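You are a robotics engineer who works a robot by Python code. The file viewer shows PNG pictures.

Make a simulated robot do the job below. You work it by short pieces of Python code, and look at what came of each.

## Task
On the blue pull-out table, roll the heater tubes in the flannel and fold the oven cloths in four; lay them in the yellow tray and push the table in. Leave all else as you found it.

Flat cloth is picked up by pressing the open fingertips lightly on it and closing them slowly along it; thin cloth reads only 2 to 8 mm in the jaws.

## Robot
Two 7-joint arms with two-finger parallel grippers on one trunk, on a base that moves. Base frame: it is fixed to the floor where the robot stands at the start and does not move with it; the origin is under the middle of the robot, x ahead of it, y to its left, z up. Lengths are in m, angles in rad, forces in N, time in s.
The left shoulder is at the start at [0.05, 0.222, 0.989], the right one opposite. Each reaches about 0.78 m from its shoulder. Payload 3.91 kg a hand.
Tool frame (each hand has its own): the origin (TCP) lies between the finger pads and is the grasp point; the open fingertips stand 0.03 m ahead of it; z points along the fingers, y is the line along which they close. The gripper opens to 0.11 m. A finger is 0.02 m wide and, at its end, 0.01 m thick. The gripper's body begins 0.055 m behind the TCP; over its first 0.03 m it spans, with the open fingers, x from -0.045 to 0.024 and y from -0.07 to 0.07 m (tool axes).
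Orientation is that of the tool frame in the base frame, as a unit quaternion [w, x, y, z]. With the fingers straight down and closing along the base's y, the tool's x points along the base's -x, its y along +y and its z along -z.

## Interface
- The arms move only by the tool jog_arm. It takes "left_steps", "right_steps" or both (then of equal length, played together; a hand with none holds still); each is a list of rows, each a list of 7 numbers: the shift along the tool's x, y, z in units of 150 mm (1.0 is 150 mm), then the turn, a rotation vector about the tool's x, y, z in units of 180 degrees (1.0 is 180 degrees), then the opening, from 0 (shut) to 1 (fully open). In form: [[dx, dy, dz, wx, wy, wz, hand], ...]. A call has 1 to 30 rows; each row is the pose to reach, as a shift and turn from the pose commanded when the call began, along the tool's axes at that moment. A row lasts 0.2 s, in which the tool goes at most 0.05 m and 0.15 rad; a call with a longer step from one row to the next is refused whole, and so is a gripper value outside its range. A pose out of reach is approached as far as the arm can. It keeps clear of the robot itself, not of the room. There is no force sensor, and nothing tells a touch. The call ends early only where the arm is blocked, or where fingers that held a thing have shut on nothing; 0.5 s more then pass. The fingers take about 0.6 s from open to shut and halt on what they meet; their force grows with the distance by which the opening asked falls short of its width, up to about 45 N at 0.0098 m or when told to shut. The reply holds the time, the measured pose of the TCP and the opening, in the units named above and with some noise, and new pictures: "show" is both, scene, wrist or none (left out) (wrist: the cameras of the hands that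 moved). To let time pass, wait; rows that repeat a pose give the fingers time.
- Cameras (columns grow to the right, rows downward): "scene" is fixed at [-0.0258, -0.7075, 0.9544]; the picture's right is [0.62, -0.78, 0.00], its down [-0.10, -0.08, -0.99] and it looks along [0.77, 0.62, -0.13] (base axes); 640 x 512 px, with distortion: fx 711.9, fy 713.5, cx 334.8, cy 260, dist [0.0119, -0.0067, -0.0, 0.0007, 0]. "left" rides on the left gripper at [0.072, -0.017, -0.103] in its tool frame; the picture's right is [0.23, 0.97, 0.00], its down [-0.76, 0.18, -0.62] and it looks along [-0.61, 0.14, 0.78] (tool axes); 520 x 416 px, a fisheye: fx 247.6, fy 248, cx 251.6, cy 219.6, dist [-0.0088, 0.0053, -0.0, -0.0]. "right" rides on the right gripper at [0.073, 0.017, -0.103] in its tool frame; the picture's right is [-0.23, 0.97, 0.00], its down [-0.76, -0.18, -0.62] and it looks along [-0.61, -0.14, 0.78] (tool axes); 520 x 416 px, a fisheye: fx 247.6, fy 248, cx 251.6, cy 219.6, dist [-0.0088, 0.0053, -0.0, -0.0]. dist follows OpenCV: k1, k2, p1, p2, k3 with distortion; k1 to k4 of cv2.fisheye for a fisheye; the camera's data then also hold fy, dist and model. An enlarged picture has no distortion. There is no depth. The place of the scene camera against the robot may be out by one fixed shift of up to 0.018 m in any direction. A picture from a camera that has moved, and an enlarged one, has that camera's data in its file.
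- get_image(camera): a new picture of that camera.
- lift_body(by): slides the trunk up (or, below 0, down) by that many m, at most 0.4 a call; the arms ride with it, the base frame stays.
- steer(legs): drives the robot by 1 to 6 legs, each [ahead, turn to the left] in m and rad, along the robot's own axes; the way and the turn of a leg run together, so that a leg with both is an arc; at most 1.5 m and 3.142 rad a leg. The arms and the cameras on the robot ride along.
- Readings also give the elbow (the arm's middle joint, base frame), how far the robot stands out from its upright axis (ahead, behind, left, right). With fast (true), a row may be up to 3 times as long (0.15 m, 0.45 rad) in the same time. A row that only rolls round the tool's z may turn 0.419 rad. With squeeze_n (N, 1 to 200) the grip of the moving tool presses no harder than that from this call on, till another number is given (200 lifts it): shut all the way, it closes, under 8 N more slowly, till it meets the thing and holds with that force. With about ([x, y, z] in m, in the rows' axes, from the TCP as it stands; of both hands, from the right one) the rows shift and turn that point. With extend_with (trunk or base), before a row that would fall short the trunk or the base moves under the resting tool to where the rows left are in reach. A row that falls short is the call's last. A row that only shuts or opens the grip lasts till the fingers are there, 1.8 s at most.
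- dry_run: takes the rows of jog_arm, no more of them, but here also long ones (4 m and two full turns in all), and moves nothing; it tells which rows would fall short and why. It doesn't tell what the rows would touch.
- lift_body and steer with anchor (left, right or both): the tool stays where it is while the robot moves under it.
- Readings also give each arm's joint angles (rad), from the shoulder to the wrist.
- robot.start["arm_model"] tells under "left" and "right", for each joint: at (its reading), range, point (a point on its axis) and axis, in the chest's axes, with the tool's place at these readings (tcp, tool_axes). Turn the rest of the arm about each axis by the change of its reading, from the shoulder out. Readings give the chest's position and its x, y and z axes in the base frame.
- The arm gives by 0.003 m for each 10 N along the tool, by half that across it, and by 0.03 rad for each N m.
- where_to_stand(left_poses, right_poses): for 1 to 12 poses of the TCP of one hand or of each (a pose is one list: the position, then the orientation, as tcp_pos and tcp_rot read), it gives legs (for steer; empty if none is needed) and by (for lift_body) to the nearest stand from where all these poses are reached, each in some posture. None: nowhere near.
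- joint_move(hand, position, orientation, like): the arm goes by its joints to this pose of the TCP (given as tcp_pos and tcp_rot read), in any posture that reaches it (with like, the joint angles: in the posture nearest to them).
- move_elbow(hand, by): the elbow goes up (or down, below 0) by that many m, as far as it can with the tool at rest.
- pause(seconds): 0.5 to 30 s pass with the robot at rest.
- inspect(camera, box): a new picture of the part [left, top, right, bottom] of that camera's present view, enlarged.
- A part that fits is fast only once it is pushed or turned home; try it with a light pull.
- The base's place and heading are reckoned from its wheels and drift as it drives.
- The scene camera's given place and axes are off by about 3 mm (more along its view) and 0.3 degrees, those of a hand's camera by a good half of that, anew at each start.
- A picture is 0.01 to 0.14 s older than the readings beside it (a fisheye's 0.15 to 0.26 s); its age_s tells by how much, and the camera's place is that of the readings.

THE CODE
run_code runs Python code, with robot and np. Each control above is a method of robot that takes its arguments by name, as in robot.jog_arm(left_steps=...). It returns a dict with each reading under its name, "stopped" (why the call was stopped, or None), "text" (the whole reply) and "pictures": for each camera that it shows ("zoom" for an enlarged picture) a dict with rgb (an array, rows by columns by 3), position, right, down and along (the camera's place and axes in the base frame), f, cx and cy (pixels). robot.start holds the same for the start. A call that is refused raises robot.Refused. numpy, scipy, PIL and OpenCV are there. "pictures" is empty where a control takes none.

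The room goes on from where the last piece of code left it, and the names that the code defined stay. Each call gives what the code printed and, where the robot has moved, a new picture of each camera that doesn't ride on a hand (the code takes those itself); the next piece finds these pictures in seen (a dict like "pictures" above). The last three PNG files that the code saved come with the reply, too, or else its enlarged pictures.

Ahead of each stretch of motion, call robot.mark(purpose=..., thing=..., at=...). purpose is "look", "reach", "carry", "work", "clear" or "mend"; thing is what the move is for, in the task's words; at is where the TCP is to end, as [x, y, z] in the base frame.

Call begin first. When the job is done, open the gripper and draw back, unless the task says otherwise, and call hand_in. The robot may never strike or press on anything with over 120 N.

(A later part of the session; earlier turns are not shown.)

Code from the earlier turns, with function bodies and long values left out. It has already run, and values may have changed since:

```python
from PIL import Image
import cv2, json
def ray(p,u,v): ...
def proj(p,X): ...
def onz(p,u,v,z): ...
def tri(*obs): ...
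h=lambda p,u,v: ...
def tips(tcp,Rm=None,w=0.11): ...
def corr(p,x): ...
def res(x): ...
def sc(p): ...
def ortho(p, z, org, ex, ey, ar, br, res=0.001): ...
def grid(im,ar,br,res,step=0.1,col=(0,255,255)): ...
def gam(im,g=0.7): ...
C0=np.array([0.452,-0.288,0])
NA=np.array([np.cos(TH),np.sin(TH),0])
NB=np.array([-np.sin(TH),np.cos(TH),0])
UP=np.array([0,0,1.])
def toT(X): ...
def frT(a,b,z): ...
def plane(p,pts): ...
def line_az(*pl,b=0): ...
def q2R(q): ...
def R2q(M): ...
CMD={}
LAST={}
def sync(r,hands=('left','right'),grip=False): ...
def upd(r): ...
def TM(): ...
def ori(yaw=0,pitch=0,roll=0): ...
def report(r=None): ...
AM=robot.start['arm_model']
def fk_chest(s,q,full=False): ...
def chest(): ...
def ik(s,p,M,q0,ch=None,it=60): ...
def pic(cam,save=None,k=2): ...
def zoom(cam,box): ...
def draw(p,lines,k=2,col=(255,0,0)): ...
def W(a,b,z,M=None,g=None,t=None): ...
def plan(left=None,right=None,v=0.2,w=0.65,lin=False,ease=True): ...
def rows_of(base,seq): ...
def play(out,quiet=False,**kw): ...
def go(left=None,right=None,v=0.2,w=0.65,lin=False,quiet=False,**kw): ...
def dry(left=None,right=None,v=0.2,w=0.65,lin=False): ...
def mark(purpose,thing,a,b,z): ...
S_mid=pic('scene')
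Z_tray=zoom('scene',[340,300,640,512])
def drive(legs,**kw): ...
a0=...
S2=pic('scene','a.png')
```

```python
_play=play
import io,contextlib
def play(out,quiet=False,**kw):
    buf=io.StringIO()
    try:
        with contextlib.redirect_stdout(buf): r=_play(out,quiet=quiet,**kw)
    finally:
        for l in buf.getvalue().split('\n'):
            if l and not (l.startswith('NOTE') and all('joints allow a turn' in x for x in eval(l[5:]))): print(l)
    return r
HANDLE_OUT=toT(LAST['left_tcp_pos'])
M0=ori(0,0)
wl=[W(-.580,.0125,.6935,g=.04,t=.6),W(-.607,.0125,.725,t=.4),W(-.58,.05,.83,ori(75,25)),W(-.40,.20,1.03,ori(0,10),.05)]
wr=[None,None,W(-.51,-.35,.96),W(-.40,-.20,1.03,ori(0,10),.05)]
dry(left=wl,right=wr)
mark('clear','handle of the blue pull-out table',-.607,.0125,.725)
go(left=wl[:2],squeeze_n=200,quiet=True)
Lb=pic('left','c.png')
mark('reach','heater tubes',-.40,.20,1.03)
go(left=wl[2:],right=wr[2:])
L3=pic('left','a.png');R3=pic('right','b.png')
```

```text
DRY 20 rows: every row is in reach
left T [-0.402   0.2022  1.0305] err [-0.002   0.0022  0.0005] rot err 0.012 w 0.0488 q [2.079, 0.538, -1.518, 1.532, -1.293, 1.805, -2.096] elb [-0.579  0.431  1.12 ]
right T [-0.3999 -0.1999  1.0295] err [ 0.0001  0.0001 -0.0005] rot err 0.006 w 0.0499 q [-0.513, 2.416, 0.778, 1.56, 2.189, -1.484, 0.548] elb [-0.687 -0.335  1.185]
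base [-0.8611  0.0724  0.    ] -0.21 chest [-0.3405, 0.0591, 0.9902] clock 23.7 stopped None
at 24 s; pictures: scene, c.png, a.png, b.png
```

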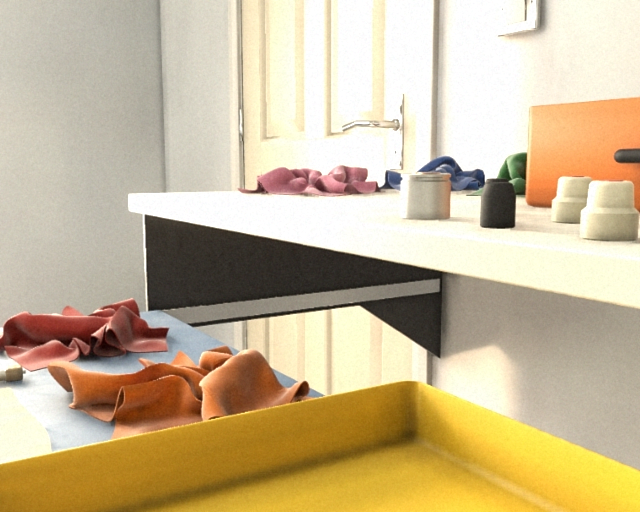

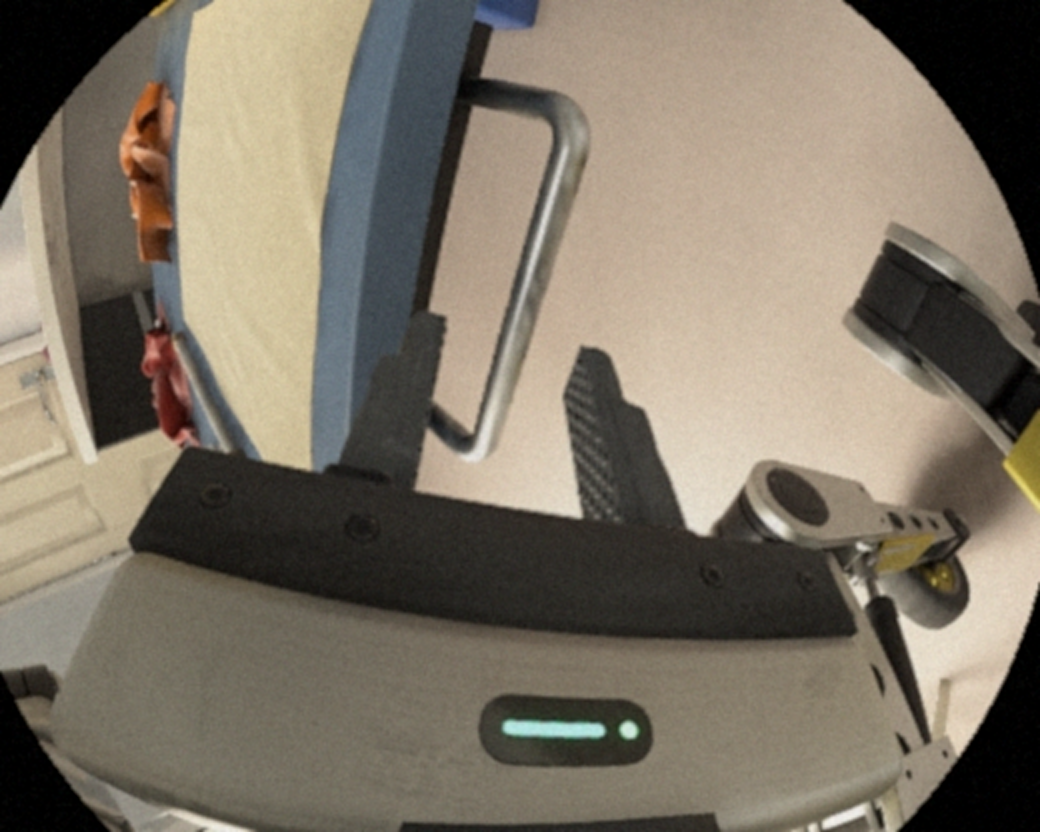

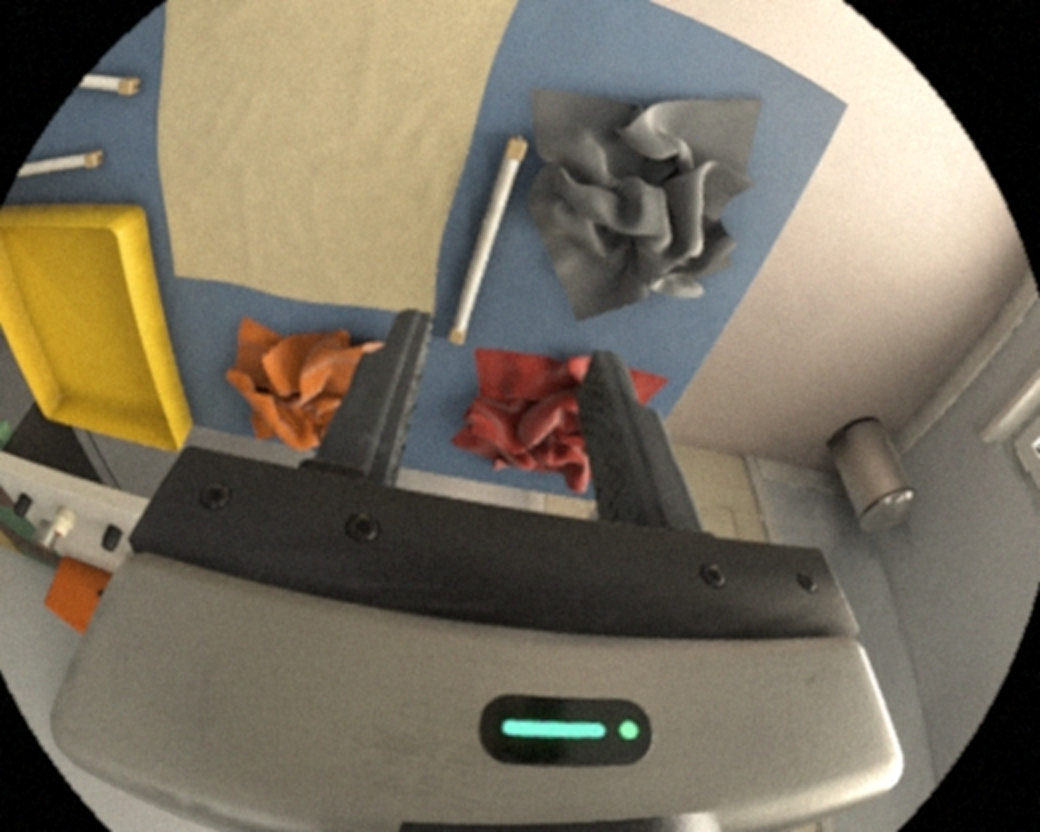

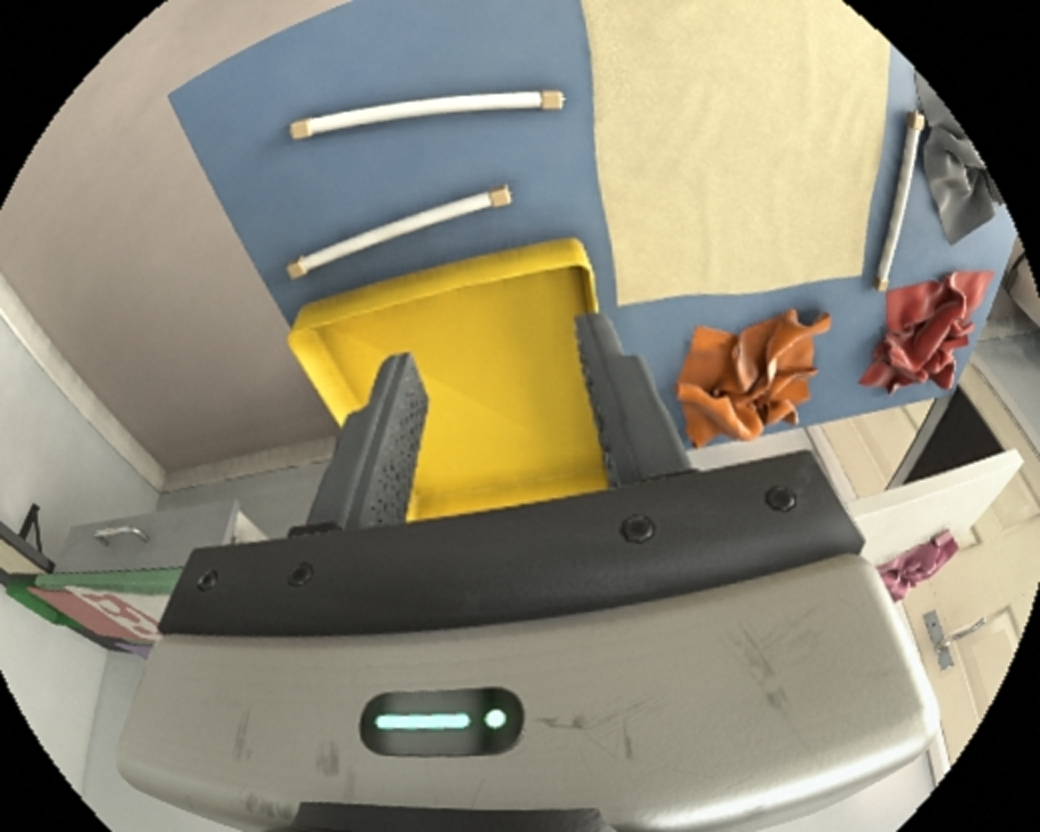

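```python
def tiles(cam,pts,size=130,p0=None):
    """enlarged pictures that cover the world points pts"""
    p0=pic(cam) if p0 is None else p0
    uv=proj(p0,pts); Hh,Ww=p0['rgb'].shape[:2]
    uv=uv[(uv[:,0]>0)&(uv[:,0]<Ww)&(uv[:,1]>0)&(uv[:,1]<Hh)]
    out=[]
    if len(uv)==0: return p0,out
    lo=uv.min(0); hi=uv.max(0); n=np.maximum(1,np.ceil((hi-lo)/(size*0.8))).astype(int); st=(hi-lo)/n
    for i in range(n[0]):
        for j in range(n[1]):
            c=lo+st*(np.array([i,j])+.5)
            if not np.any(np.all(np.abs(uv-c)<=st/2+1,1)): continue
            s=min(size,max(st)*1.25+6)/2
            b=[max(0,c[0]-s),max(0,c[1]-s),min(Ww,c[0]+s),min(Hh,c[1]+s)]
            out.append(zoom(cam,b))
    return p0,out
def mosaic(ps,z,ar,br,res):
    a=np.arange(ar[1],ar[0],-res); b=np.arange(br[1],br[0],-res); A,B=np.meshgrid(a,b,indexing='ij')
    X=(C0+A[...,None]*NA+B[...,None]*NB+z*UP).reshape(-1,3)
    acc=np.zeros(A.shape+(3,)); wt=np.zeros(A.shape)
    for k,p in enumerate(ps):
        uv=proj(p,X).reshape(A.shape+(2,)).astype(np.float32); Hh,Ww=p['rgb'].shape[:2]
        fr=(((X-np.array(p['position']))@np.array(p['along']))>0.01).reshape(A.shape)
        m=np.minimum(np.minimum(uv[...,0],Ww-1-uv[...,0]),np.minimum(uv[...,1],Hh-1-uv[...,1])).clip(0)*fr
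        m=(m/100)**3*(1e-7 if 'model' in p else 1)
        uv[~fr]=-5
        acc+=cv2.remap(p['rgb'],uv[...,0],uv[...,1],cv2.INTER_CUBIC)*m[...,None]; wt+=m
    return (acc/np.maximum(wt,1e-30)[...,None]).clip(0,255).astype(np.uint8)
def grab(cam,ar,br,z=0.735,size=130):
    pts=np.array([frT(a,b,z) for a in np.linspace(*ar,25) for b in np.linspace(*br,25)])
    p0,ts=tiles(cam,pts,size); return [p0]+ts
def top(cam,ar,br,name,z=0.732,res=None,size=130,step=0.05,g=1.0):
    ps=grab(cam,ar,br,z,size) if isinstance(cam,str) else cam
    res=res or max(ar[1]-ar[0],br[1]-br[0])/1100
    im=mosaic(ps,z,ar,br,res)
    if g!=1: im=gam(im,g)
    Image.fromarray(grid(im,ar,br,res,step)).save(name); print(name,'res',res,'a=%.4f-v*res b=%.4f-u*res'%(ar[1],br[1]))
    return ps
ar,br=(-.6,.06),(-.48,.48)
TL=top('left',ar,br,'a.png',res=0.0008); TR=top('right',ar,br,'b.png',res=0.0008)
print(len(TL),len(TR))
```

```text
a.png res 0.0008 a=0.0600-v*res b=0.4800-u*res
b.png res 0.0008 a=0.0600-v*res b=0.4800-u*res
16 16
at 24 s; pictures: a.png, b.png
```

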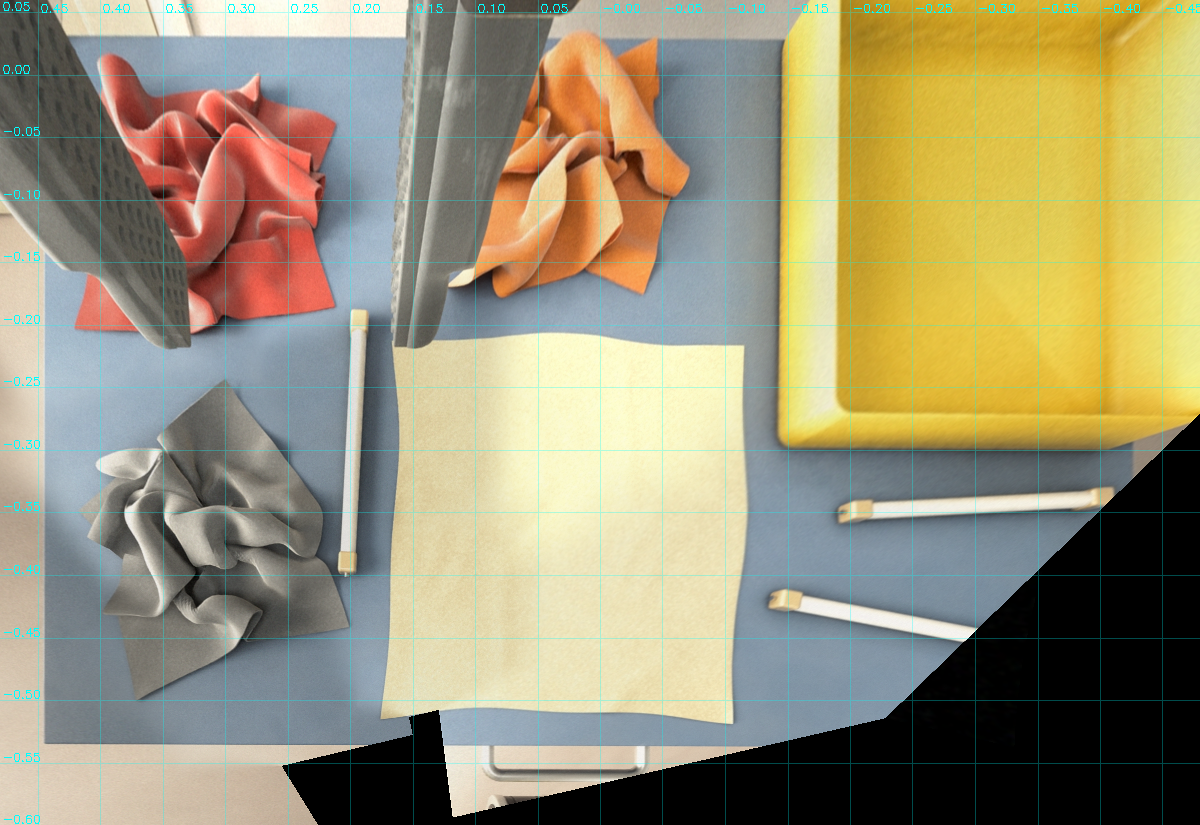

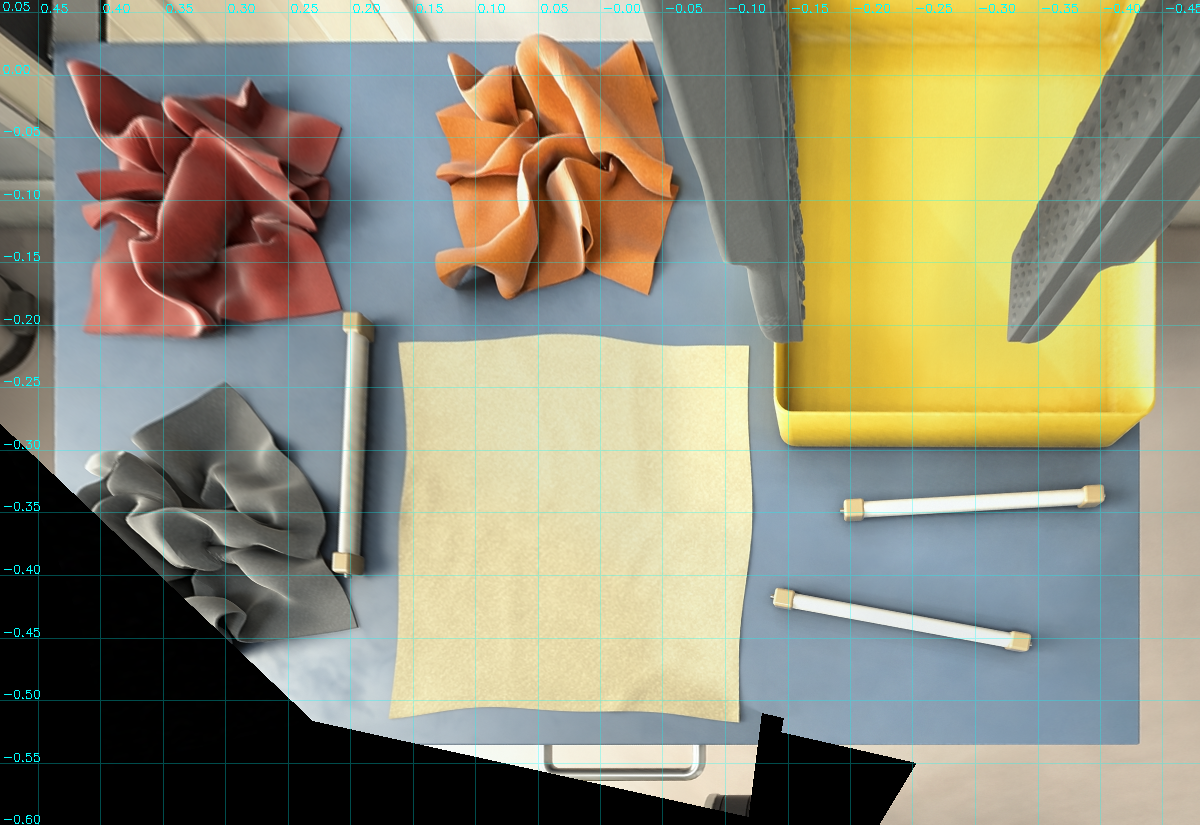

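```python
def mp(u,v,ar,br,res,z): return frT(ar[1]-v*res,br[1]-u*res,z)
def st(l,r,z=0.732,ar=(-.6,.06),br=(-.48,.48),res=0.0008,pl=None,pr=None):
    pl=TL[0] if pl is None else pl; pr=TR[0] if pr is None else pr
    X,e=tri((pl,*proj(pl,mp(*l,ar,br,res,z))[0]),(pr,*proj(pr,mp(*r,ar,br,res,z))[0])); return toT(X),e[0]
for n,l,r in [('fl NR',(733,724),(739,722)),('fl NL',(381,719),(390,718)),('fl FR',(744,346),(749,346)),('grey c',(349,628),(357,627)),('grey c2',(226,380),(226,383)),('red',(335,307),(341,310)),('or',(644,294),(651,295)),
   ('tubeL far cap top',(360,317),(352,320)),('tubeL near cap top',(347,560),(341,561)),('R1 left cap top',(861,508),(853,508)),('R2 left cap top',(791,598),(783,596)),('R1 right cap',(1103,494),(1093,493))]:
    print(n,st(l,r))
for yaw in (90,):
  for z in(0.66,0.72):
    seq=[[frT(-.55,.07,.9),ori(yaw,0),.1]]+[[frT(a,.07,z),ori(yaw,0),.1] for a in np.arange(-.58,-.82,-.02)]
    print(z,robot.dry_run(left_steps=rows_of(CMD['left'],seq))['text'])
print(toT(Lb['position']),[TM().T@ray(*h(Lb,*q))[1] for q in[(850,815),(1020,460),(930,770)]])
```

```text
fl NR (array([-0.5187, -0.1102,  0.7268]), 0.0008)
fl NL (array([-0.5153,  0.175 ,  0.7242]), 0.0004)
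fl FR (array([-0.2137, -0.1185,  0.7276]), 0.0)
grey c (array([-0.4411,  0.2012,  0.725 ]), 0.0004)
grey c2 (array([-0.2458,  0.2988,  0.7328]), 0.001)
red (array([-0.1833,  0.2124,  0.7275]), 0.001)
or (array([-0.1706, -0.0385,  0.7258]), 0.0003)
tubeL far cap top (array([-0.2003,  0.1918,  0.7392]), 0.001)
tubeL near cap top (array([-0.3898,  0.2022,  0.7371]), 0.0004)
R1 left cap top (array([-0.3488, -0.202 ,  0.7386]), 0.0)
R2 left cap top (array([-0.4189, -0.1471,  0.7387]), 0.0008)
R1 right cap (array([-0.3382, -0.3896,  0.7406]), 0.0004)
0.66 left hand would fall short: row 7, 8, 9, 10, 11, 12, 13 (row 7: the arm would meet the robot's body; short by 0.009 m and 0.0 rad; no clear posture reaches the last pose from here; it does with the base -0.1 m ahead and 0.0 to the left and the trunk moved by -0.15; with extend_with the robot looks for a place from which the rows are in reach)
0.72 left hand would fall short: row 9, 10, 11, 12, 13 (row 9: the arm would meet the robot's body; short by 0.016 m and 0.0 rad; no clear posture reaches the last pose from here; it does with the base -0.1 m ahead and 0.0 to the left; with extend_with the robot looks for a place from which the rows are in reach)
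[-0.6674 -0.0608  0.8085] [array([-0.5252,  0.6551, -0.5431]), array([-0.3787,  0.1304, -0.9163]), array([-0.5783,  0.5301, -0.6202])]
at 24 s; pictures: scene
```

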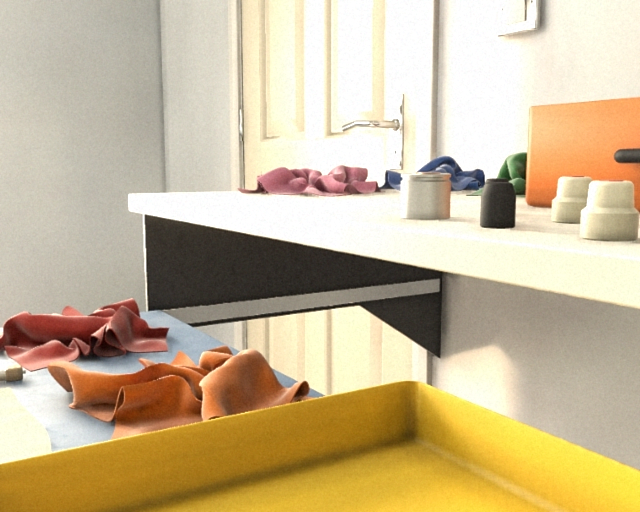

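```python
mark('reach','heater tubes',-.30,.20,1.03)
r=drive([[0.10,0.003]])
ar,br=(-.6,.06),(-.48,.48)
TL2=top('left',ar,br,'a.png',z=0.727,res=0.0008); TR2=top('right',ar,br,'b.png',z=0.727,res=0.0008)
```

```text
left T [-0.3043  0.2034  1.0304] err [-0.0023  0.0018  0.0005] rot err 0.012 w 0.0488 q [2.077, 0.538, -1.518, 1.534, -1.295, 1.805, -2.094] elb [-0.482  0.432  1.12 ]
right T [-0.3005 -0.1984  1.0295] err [-0.0002 -0.     -0.0004] rot err 0.006 w 0.0499 q [-0.511, 2.414, 0.778, 1.56, 2.189, -1.482, 0.548] elb [-0.587 -0.335  1.185]
base [-0.7629  0.0751  0.    ] 0.02 chest [-0.2473, 0.0273, 0.9902] clock 25.1 stopped None
a.png res 0.0008 a=0.0600-v*res b=0.4800-u*res
b.png res 0.0008 a=0.0600-v*res b=0.4800-u*res
at 25 s; pictures: scene, a.png, b.png
```

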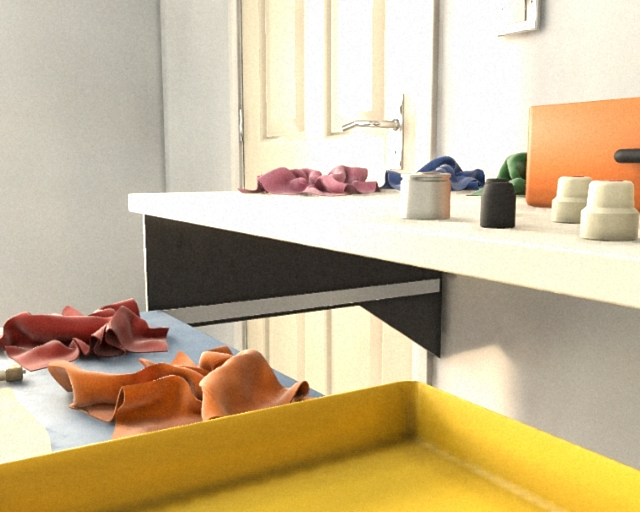

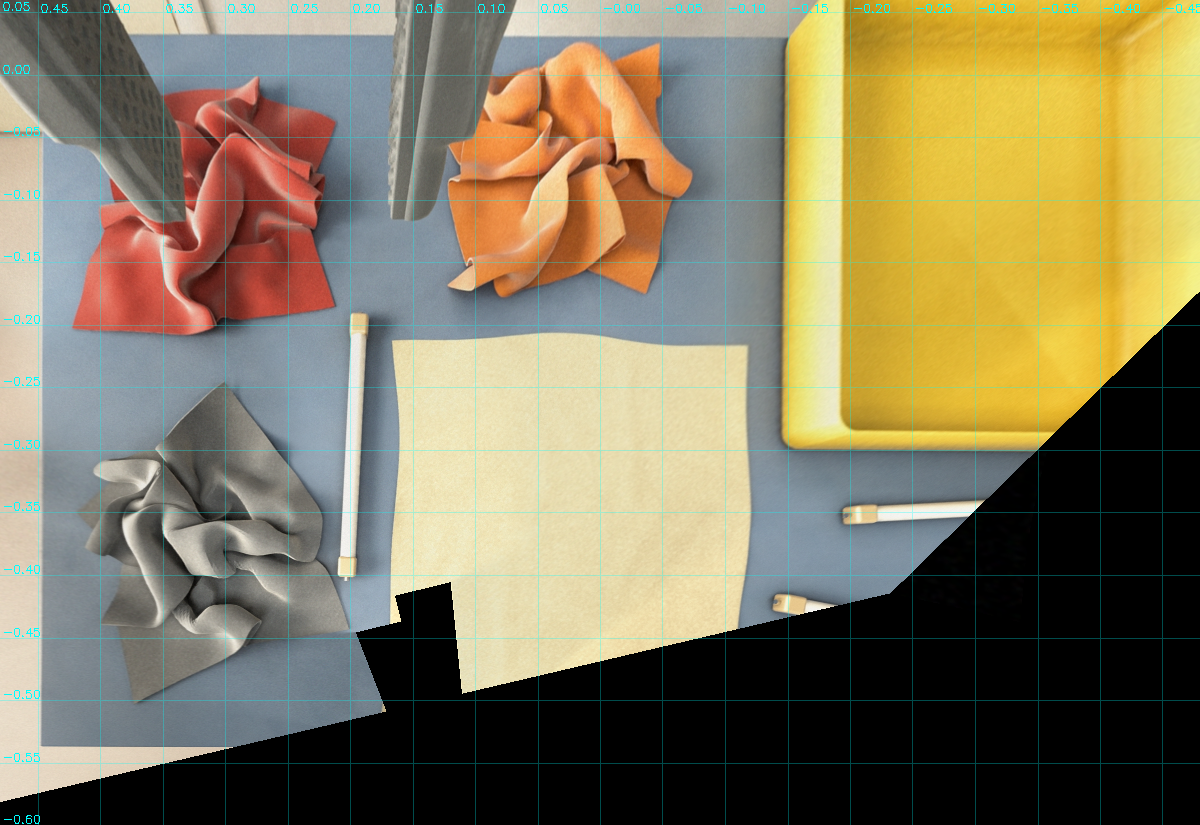

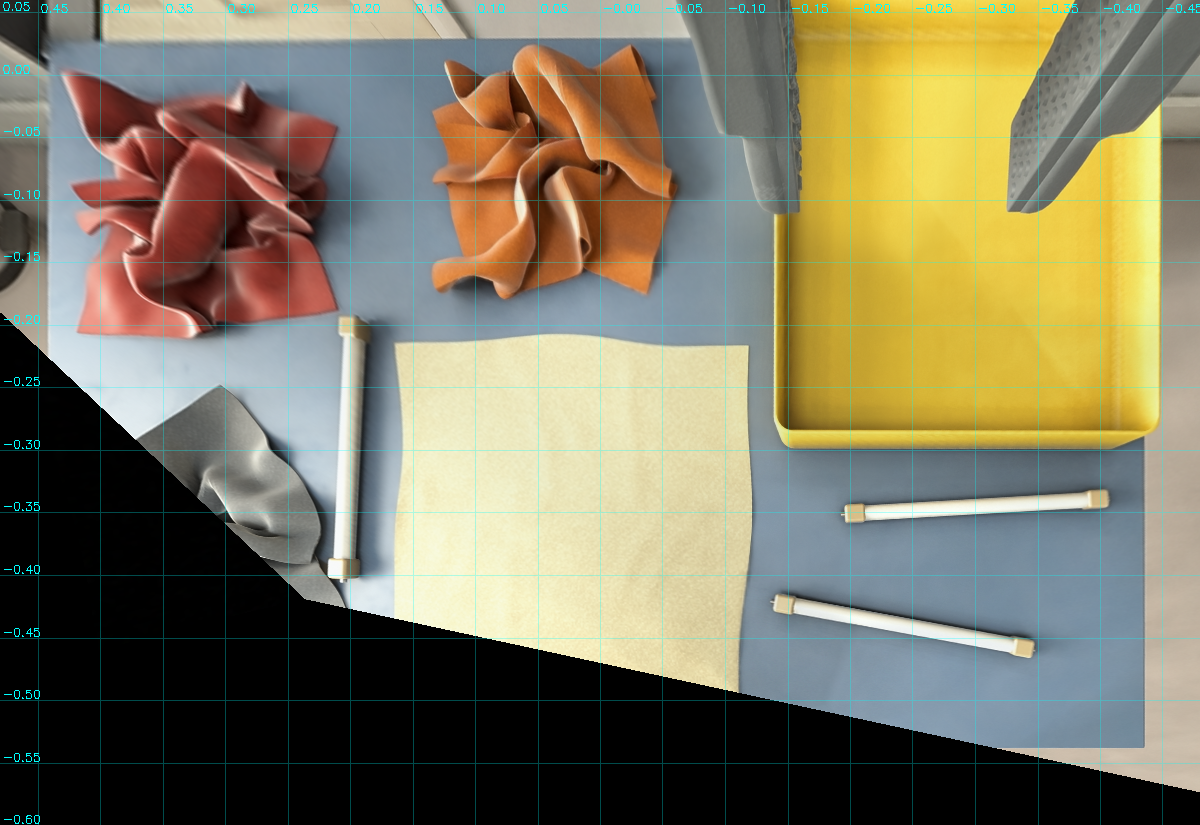

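```python
ZT=0.726
wl=[W(-.295,.197,.81,ori(-3),.034)]; wr=[W(-.4365,-.2405,.81,ori(79.4),.034)]
dry(left=wl+[W(-.295,.197,.758),W(-.295,.197,.83),W(-.38,.0235,.83,ori(89.3)),W(-.38,.0235,.76)],right=wr+[W(-.4365,-.2405,.758),W(-.4365,-.2405,.83),W(-.3435,-.297,.83,ori(93.3)),W(-.3435,-.297,.758)])
mark('reach','heater tubes',-.295,.197,.758)
go(left=wl,right=wr)
A1=top('left',(-.42,-.17),(.08,.33),'a.png',z=ZT+.0075,size=200,step=.01*2.5,res=.0003); B1=top('right',(-.56,-.31),(-.37,-.12),'b.png',z=ZT+.0075,size=200,step=.025,res=.0003)
```

```text
DRY 30 rows: every row is in reach
left T [-0.2964  0.2001  0.8106] err [-0.0014  0.0031  0.0006] rot err 0.016 w 0.0339 q [1.691, 0.571, -1.698, 1.646, -1.48, 1.501, -2.115] elb [-0.455  0.442  1.019]
right T [-0.4361 -0.24    0.8089] err [ 0.0004  0.0005 -0.0011] rot err 0.002 w 0.0341 q [-0.606, 1.85, 0.539, 2.238, 1.702, -1.361, -0.576] elb [-0.646 -0.431  1.055]
base [-0.7624  0.0751  0.    ] 0.02 chest [-0.2471, 0.0273, 0.9898] clock 27.7 stopped None
a.png res 0.0003 a=-0.1700-v*res b=0.3300-u*res
b.png res 0.0003 a=-0.3100-v*res b=-0.1200-u*res
at 28 s; pictures: scene, a.png, b.png
```

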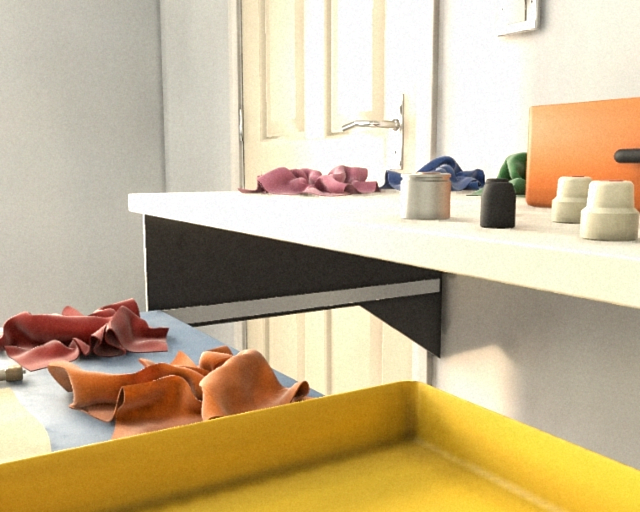

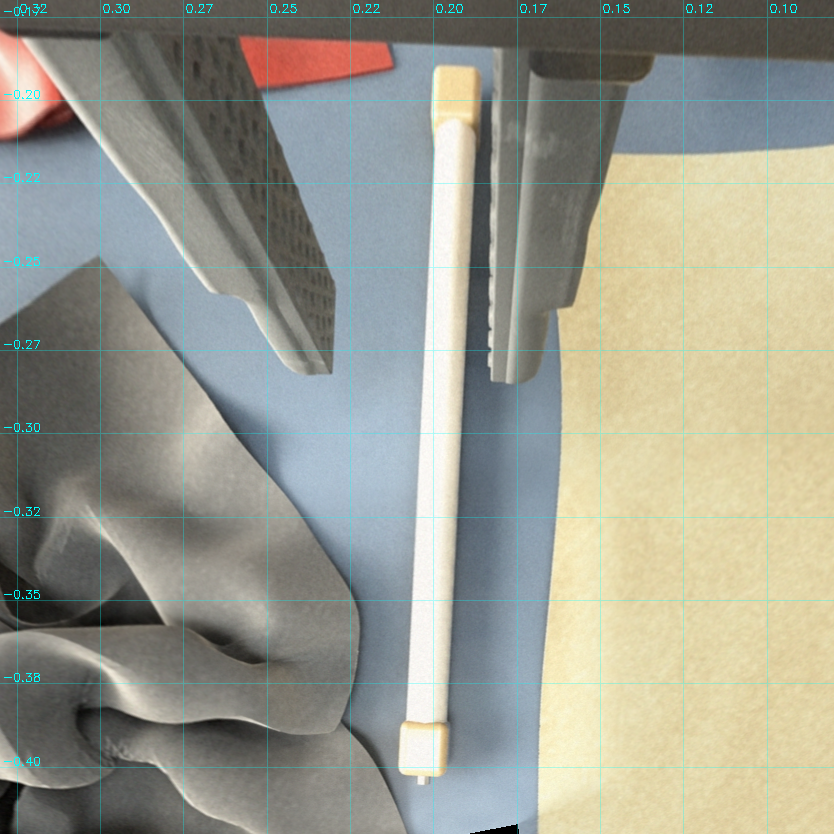

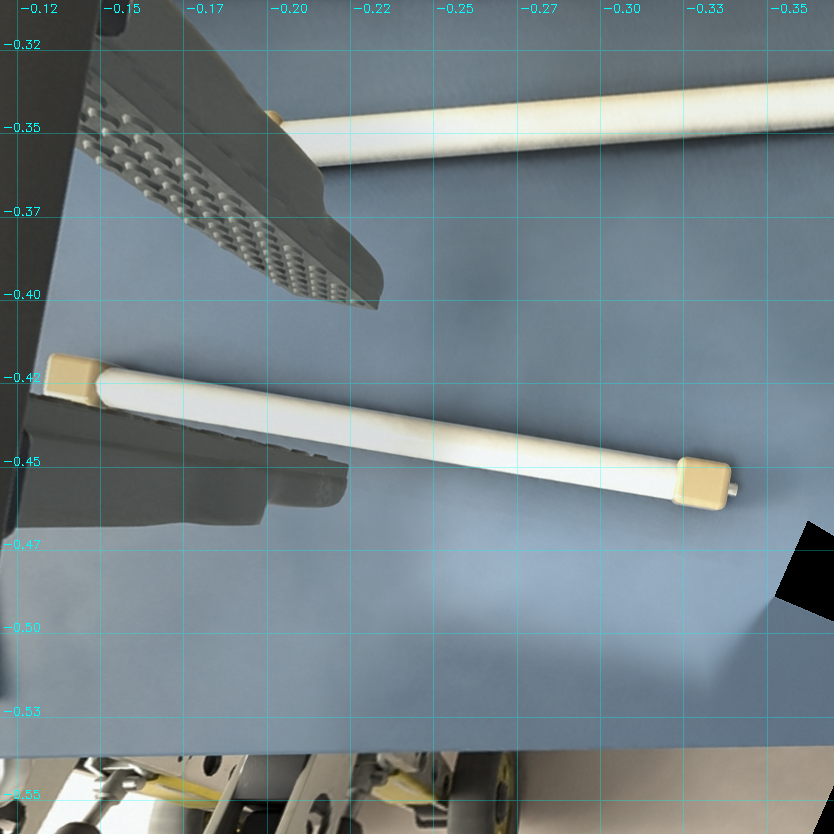

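```python
sync(LAST)
go(left=[W(-.298,.198,.7585,ori(-3),t=.8)],right=[W(-.439,-.240,.7585,ori(80.4),t=.8)])
go(left=[W(-.298,.198,.7585,g=0)],right=[W(-.439,-.240,.7585,g=0)],squeeze_n=10)
pl=pic('left','a.png'); pr=pic('right','b.png')
```

```text
left T [-0.2978  0.198   0.7601] err [ 0.0002 -0.      0.0016] rot err 0.009 w 0.0337 q [1.599, 0.553, -1.744, 1.632, -1.557, 1.419, -2.124] elb [-0.451  0.437  0.995]
right T [-0.4384 -0.2405  0.7601] err [ 0.0006 -0.0005  0.0016] rot err 0.004 w 0.0341 q [-0.77, 1.862, 0.515, 2.234, 1.567, -1.225, -0.555] elb [-0.634 -0.43   1.047]
base [-0.7625  0.0751  0.    ] 0.02 chest [-0.2475, 0.0275, 0.9912] clock 28.8 stopped None
left T [-0.2978  0.1979  0.76  ] err [ 0.0002 -0.0001  0.0015] rot err 0.005 w 0.0141 q [1.597, 0.559, -1.74, 1.635, -1.559, 1.414, -2.128] elb [-0.451  0.438  0.995]
right T [-0.4387 -0.2403  0.7601] err [ 0.0003 -0.0003  0.0016] rot err 0.004 w 0.0141 q [-0.768, 1.864, 0.513, 2.238, 1.567, -1.225, -0.553] elb [-0.634 -0.43   1.047]
base [-0.7625  0.0751  0.    ] 0.02 chest [-0.2474, 0.0273, 0.9909] clock 30.6 stopped None
at 31 s; pictures: scene, a.png, b.png
```

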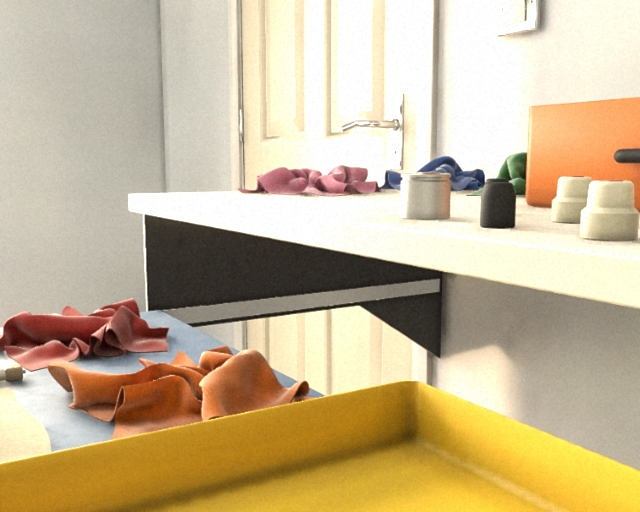

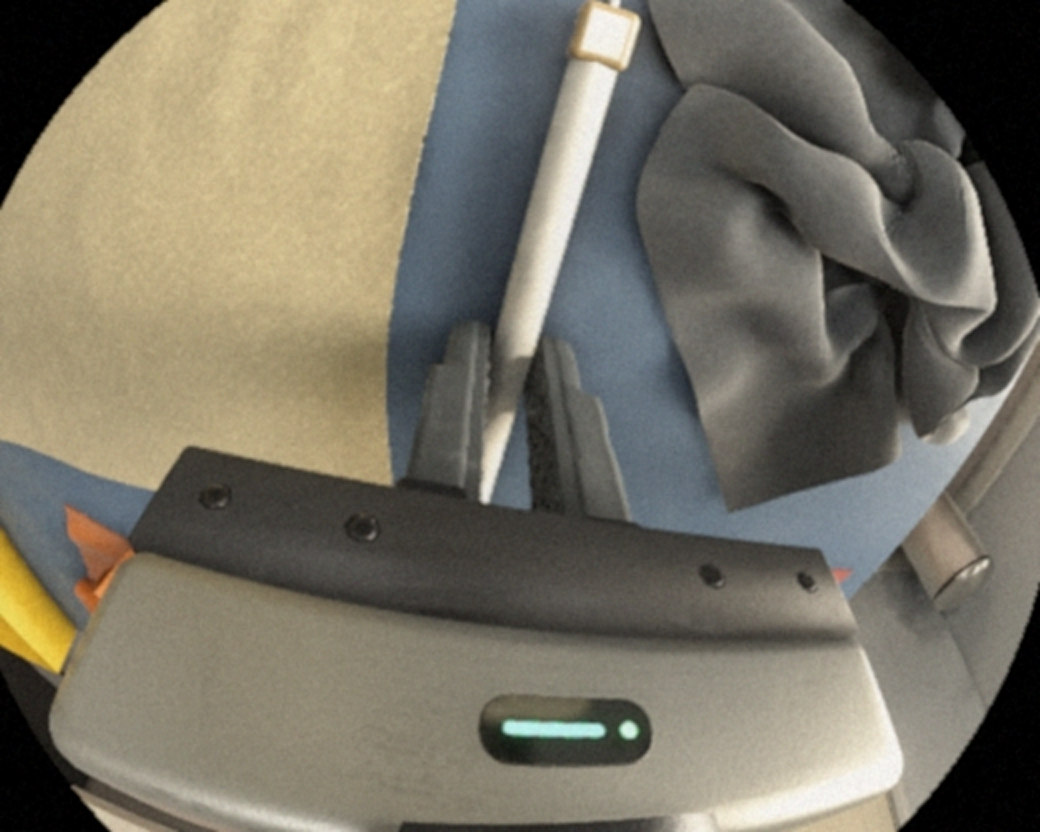

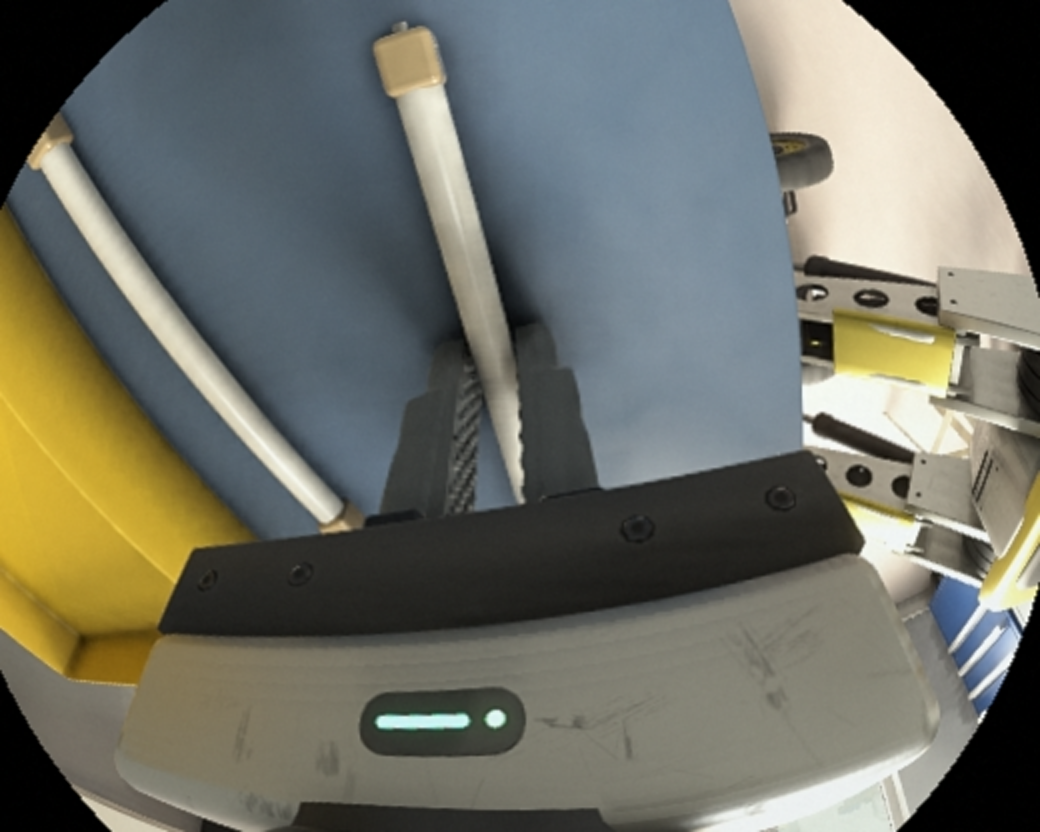

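```python
ZT=0.730; BC=0.0235
mark('carry','heater tube onto the flannel',-.408,BC,.7625)
go(left=[W(-.298,.198,.80,t=.6),W(-.31,.21,.83),None,None],
   right=[W(-.437,-.235,.795,t=.6),W(-.41,BC-.01,.795,ori(89.3)),W(-.408,BC,.768,t=.4),W(-.408,BC,.7620,t=.4)])
mark('clear','heater tube',-.408,BC,.80)
go(right=[W(-.408,BC,.7620,g=.026,t=.4)],quiet=True)
pr=pic('right','b.png')
mark('carry','heater tube onto the flannel',-.379,BC,.7625)
go(left=[None,W(-.34,.15,.82,ori(45)),W(-.379,BC+.003,.79,ori(89.3))],
   right=[W(-.408,BC,.80,t=.4),W(-.37,-.20,.83,ori(92),.034),W(-.3455,-.297,.81,ori(93.3))])
A1=top('left',(-.53,-.28),(-.13,.19),'a.png',z=ZT+.009,size=200,step=.025,res=.0003); B1=top('right',(-.45,-.25),(-.43,-.16),'c.png',z=ZT+.0075,size=200,step=.025,res=.0003)
```

```text
NOTE ['right hand out of reach, approached as far as the arm can: row 10 (row 10: joint 1, 2 at its end (1 is at the shoulder); short by 0.028 m and 0.017 rad)', "left joints allow a turn about the tool's z of: [0.873, -5.411]", "right joints allow a turn about the tool's z of: [2.967, -2.793]"]
left T [-0.3093  0.209   0.8296] err [ 0.0007 -0.001  -0.0004] rot err 0.006 w 0.0141 q [1.716, 0.62, -1.665, 1.709, -1.456, 1.545, -2.119] elb [-0.463  0.454  1.025]
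right T [-0.4145 -0.0307  0.7952] err [-0.0065 -0.0542  0.0332] rot err 0.044 w 0.0139 q [-1.159, 2.559, 1.103, 2.129, 1.749, -1.199, -0.08] elb [-0.472 -0.296  1.086]
base [-0.7625  0.0751  0.    ] 0.02 chest [-0.2469, 0.0272, 0.9904] clock 33.1 stopped None
left T [-0.3792  0.0261  0.7888] err [-0.0002 -0.0004 -0.0012] rot err 0.008 w 0.0141 q [1.7, 0.099, -1.749, 1.627, -1.449, 1.405, -0.086] elb [-0.418  0.307  1.025]
right T [-0.3651 -0.3534  0.8433] err [-0.0196 -0.0564  0.0333] rot err 0.042 w 0.0348 q [-0.808, 1.805, 0.822, 1.751, 1.73, -1.541, -1.237] elb [-0.643 -0.434  1.038]
base [-0.7625  0.0751  0.    ] 0.02 chest [-0.247, 0.0273, 0.9905] clock 37.1 stopped None
a.png res 0.0003 a=-0.2800-v*res b=0.1900-u*res
c.png res 0.0003 a=-0.2500-v*res b=-0.1600-u*res
at 37 s; pictures: scene, b.png, a.png, c.png
```

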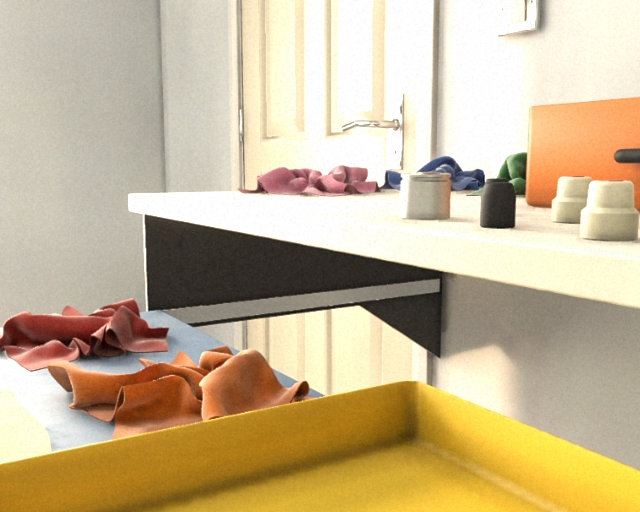

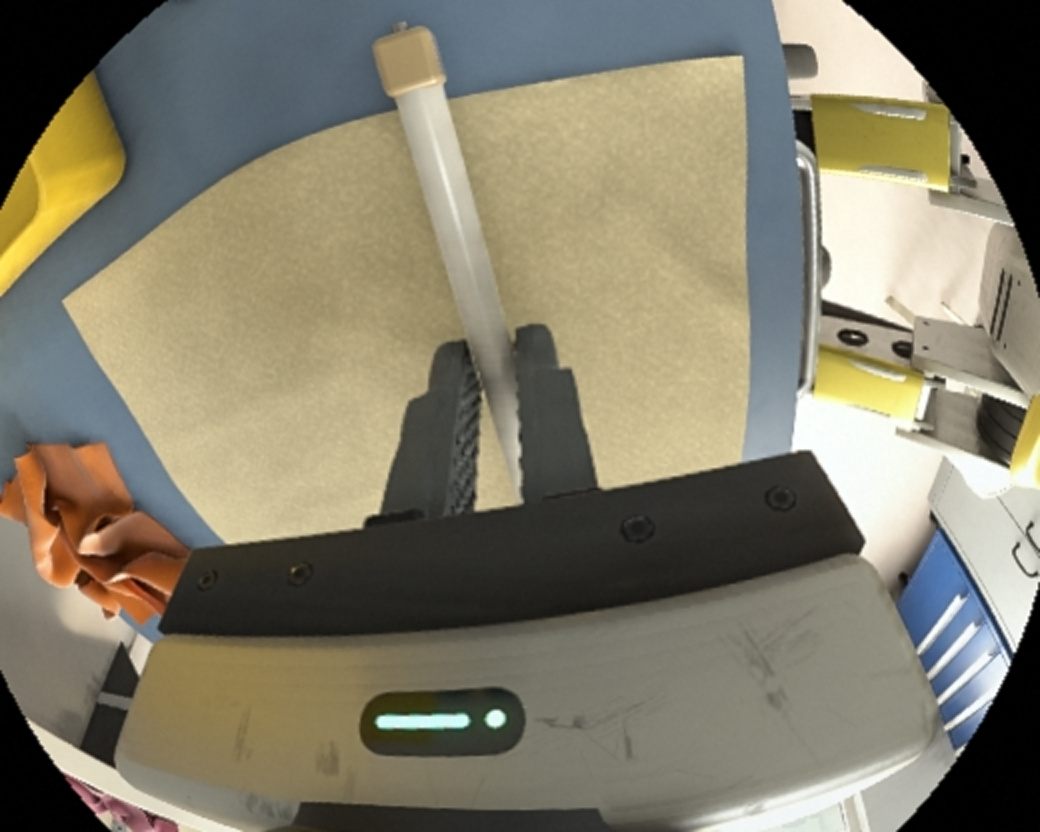

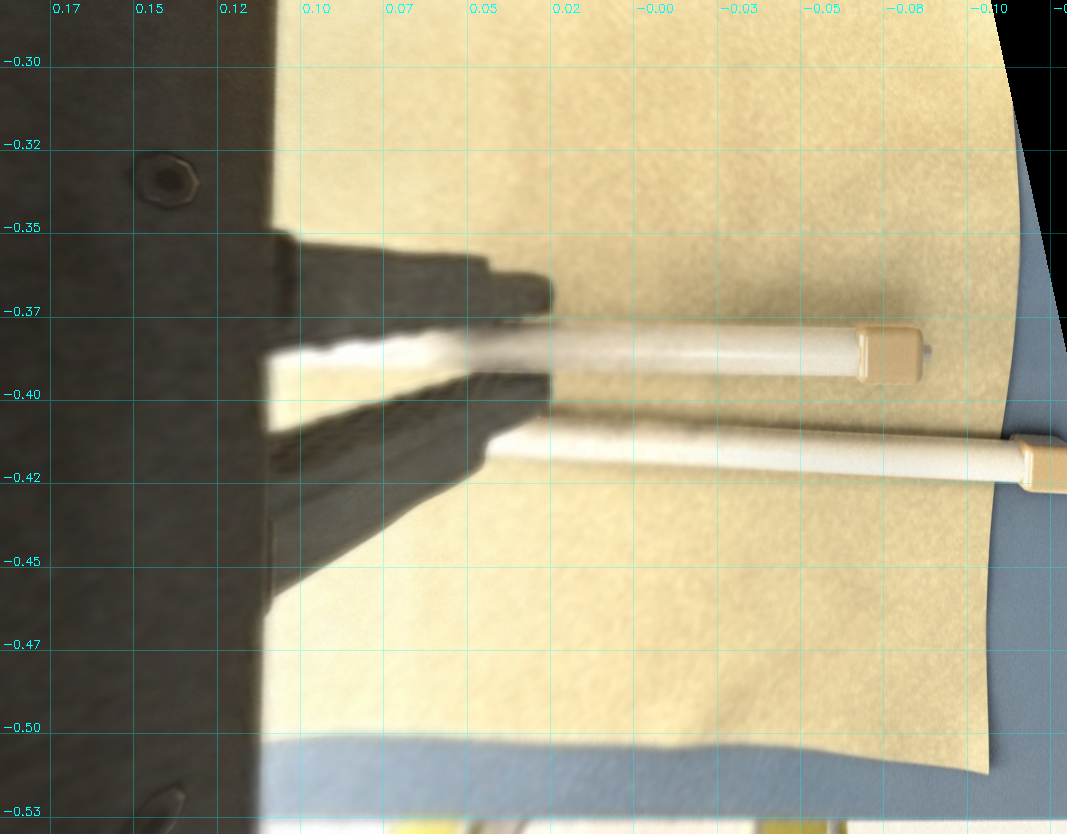

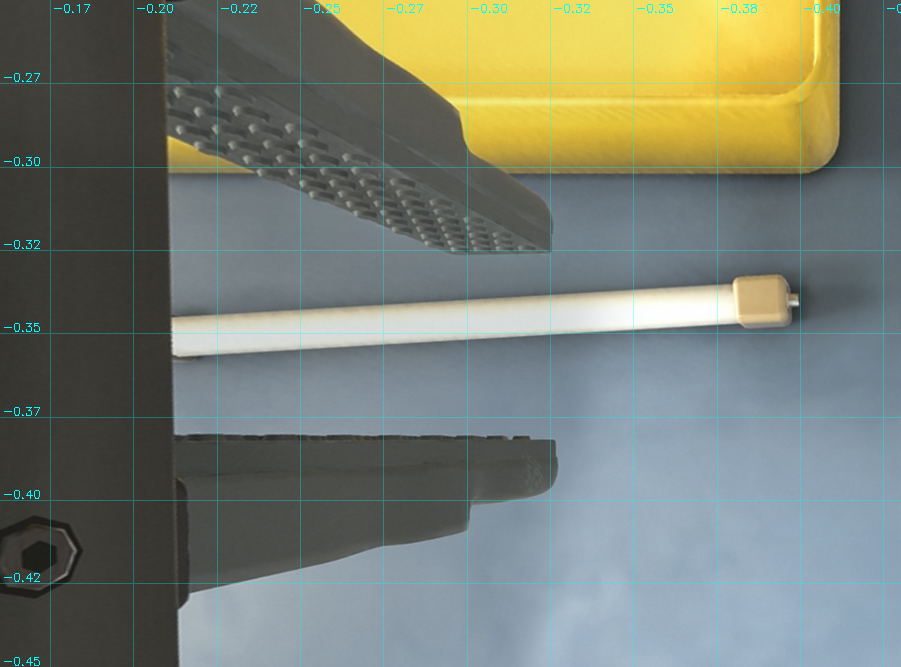

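```python
sync(LAST,['right'])
class Short(RuntimeError): pass
def play(out,quiet=False,check=True,tol=0.015,**kw):
    n=len(next(iter(out.values()))); i=0; nch=int(np.ceil(n/30)); ch=int(np.ceil(n/nch))
    while i<n:
        j=min(n,i+ch)
        args={s+'_steps':rows_of(CMD[s],seq[i:j]) for s,seq in out.items()}
        if check:
            t=robot.dry_run(**args)['text']
            if 'every row is in reach' not in t: print('DRY:',t); raise Short('would fall short; not moved (rows %d-%d)'%(i,j))
        r=robot.jog_arm(**args,**kw); upd(r)
        extra=[l for l in r['text'].split('\n') if l and 'joints allow a turn' not in l and not any(l.startswith(k) for k in('clock','left_','right_','trunk travel','robot x','stands out','chest'))]
        for s,seq in out.items(): CMD[s]=list(seq[j-1])
        errs={s:np.linalg.norm(np.array(r[s+'_tcp_pos'])-CMD[s][0]) for s in out}
        if r['stopped'] or extra or max(errs.values())>tol:
            print('STOPPED',r['stopped'],extra,errs); report(); sync(r,list(out)); raise Short('stopped')
        i=j
    if not quiet: report()
    return r
z=zoom('left',[150,0,400,200]); Image.fromarray(z['rgb']).save('a.png')
rng=np.random.default_rng(0)
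p=frT(-.345,-.297,.86); M=ori(93.3); sols=[]
for k in range(60):
    rg=np.array(AM['right']['range']); q,e=ik('right',p,M,rng.uniform(rg[:,0],rg[:,1]),it=100)
    if e<1e-3:
        c,Rc=chest(); el=toT(c+Rc@fk_chest('right',q,True)[2][3]); sols.append((q,el))
for q,el in sorted(sols,key=lambda x:x[0][0]): print(q.round(2),el.round(3))
```

```text
[-0.79  1.99  0.78  1.77 -1.3   1.47  2.  ] [-0.608 -0.414  1.074]
[-0.48  2.28  0.23  1.77 -0.98  1.15  1.85] [-0.603 -0.37   1.157]
[-0.46  2.38  0.13  1.77 -0.87  1.07  1.78] [-0.599 -0.351  1.177]
[ 1.14  1.17 -0.83  1.77 -1.67  1.94  2.04] [-0.588 -0.415  0.948]
[ 1.15  1.17 -0.84  1.77  1.48 -1.93 -1.1 ] [-0.589 -0.416  0.95 ]
[ 1.4   1.23 -1.17  1.77 -1.58  1.82  2.05] [-0.596 -0.422  0.979]
[ 1.52  1.24 -1.31  1.77  1.6  -1.78 -1.1 ] [-0.598 -0.423  0.99 ]
[ 1.78  1.25 -1.63  1.77  1.66 -1.69 -1.1 ] [-0.602 -0.424  1.013]
[ 2.24  1.19 -2.21  1.77 -1.34  1.52  2.01] [-0.607 -0.418  1.059]
[ 2.41 -0.17  2.44  1.77  0.7   0.97  0.59] [-0.504 -0.109  1.2  ]
at 37 s; pictures: a.png
```

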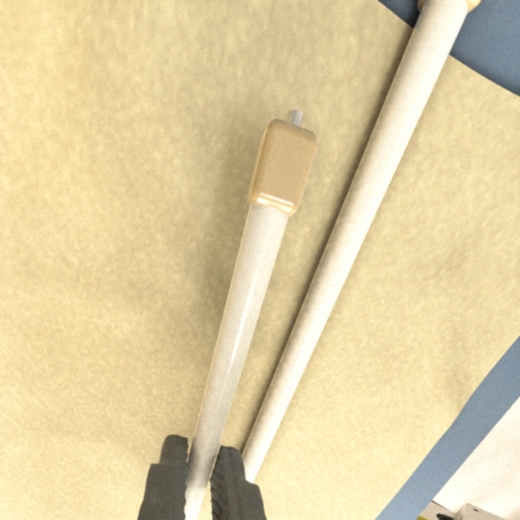

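```python
mark('carry','heater tube onto the flannel',-.383,-.030,.7622)
go(left=[W(-.383,-.030,.775,ori(87.8)),W(-.383,-.030,.7622,t=.4)],quiet=True)
go(left=[W(-.383,-.030,.7622,g=.020,t=.4)],quiet=True)
mark('mend','heater tubes: gather the two and centre them',-.400,BC,.7625)
go(left=[W(-.383,-.030,.783,t=.4),W(-.398,-.030,.783,g=.062,t=.6)])
A1=top('left',(-.50,-.30),(-.17,.10),'a.png',z=ZT+.009,size=200,step=.025,res=.0003)
```

```text
left T [-0.3983 -0.0304  0.7818] err [-0.0003 -0.0004 -0.0012] rot err 0.005 w 0.0618 q [1.674, -0.082, -1.738, 1.501, -1.452, 1.408, -0.051] elb [-0.42   0.253  1.017]
right T [-0.3651 -0.3532  0.8434] err [-0.0001  0.0002  0.0001] rot err 0.003 w 0.0348 q [-0.808, 1.805, 0.822, 1.751, 1.73, -1.541, -1.236] elb [-0.643 -0.434  1.038]
base [-0.7625  0.0751  0.    ] 0.02 chest [-0.2471, 0.0272, 0.9905] clock 40.3 stopped None
a.png res 0.0003 a=-0.3000-v*res b=0.1000-u*res
at 40 s; pictures: scene, a.png
```

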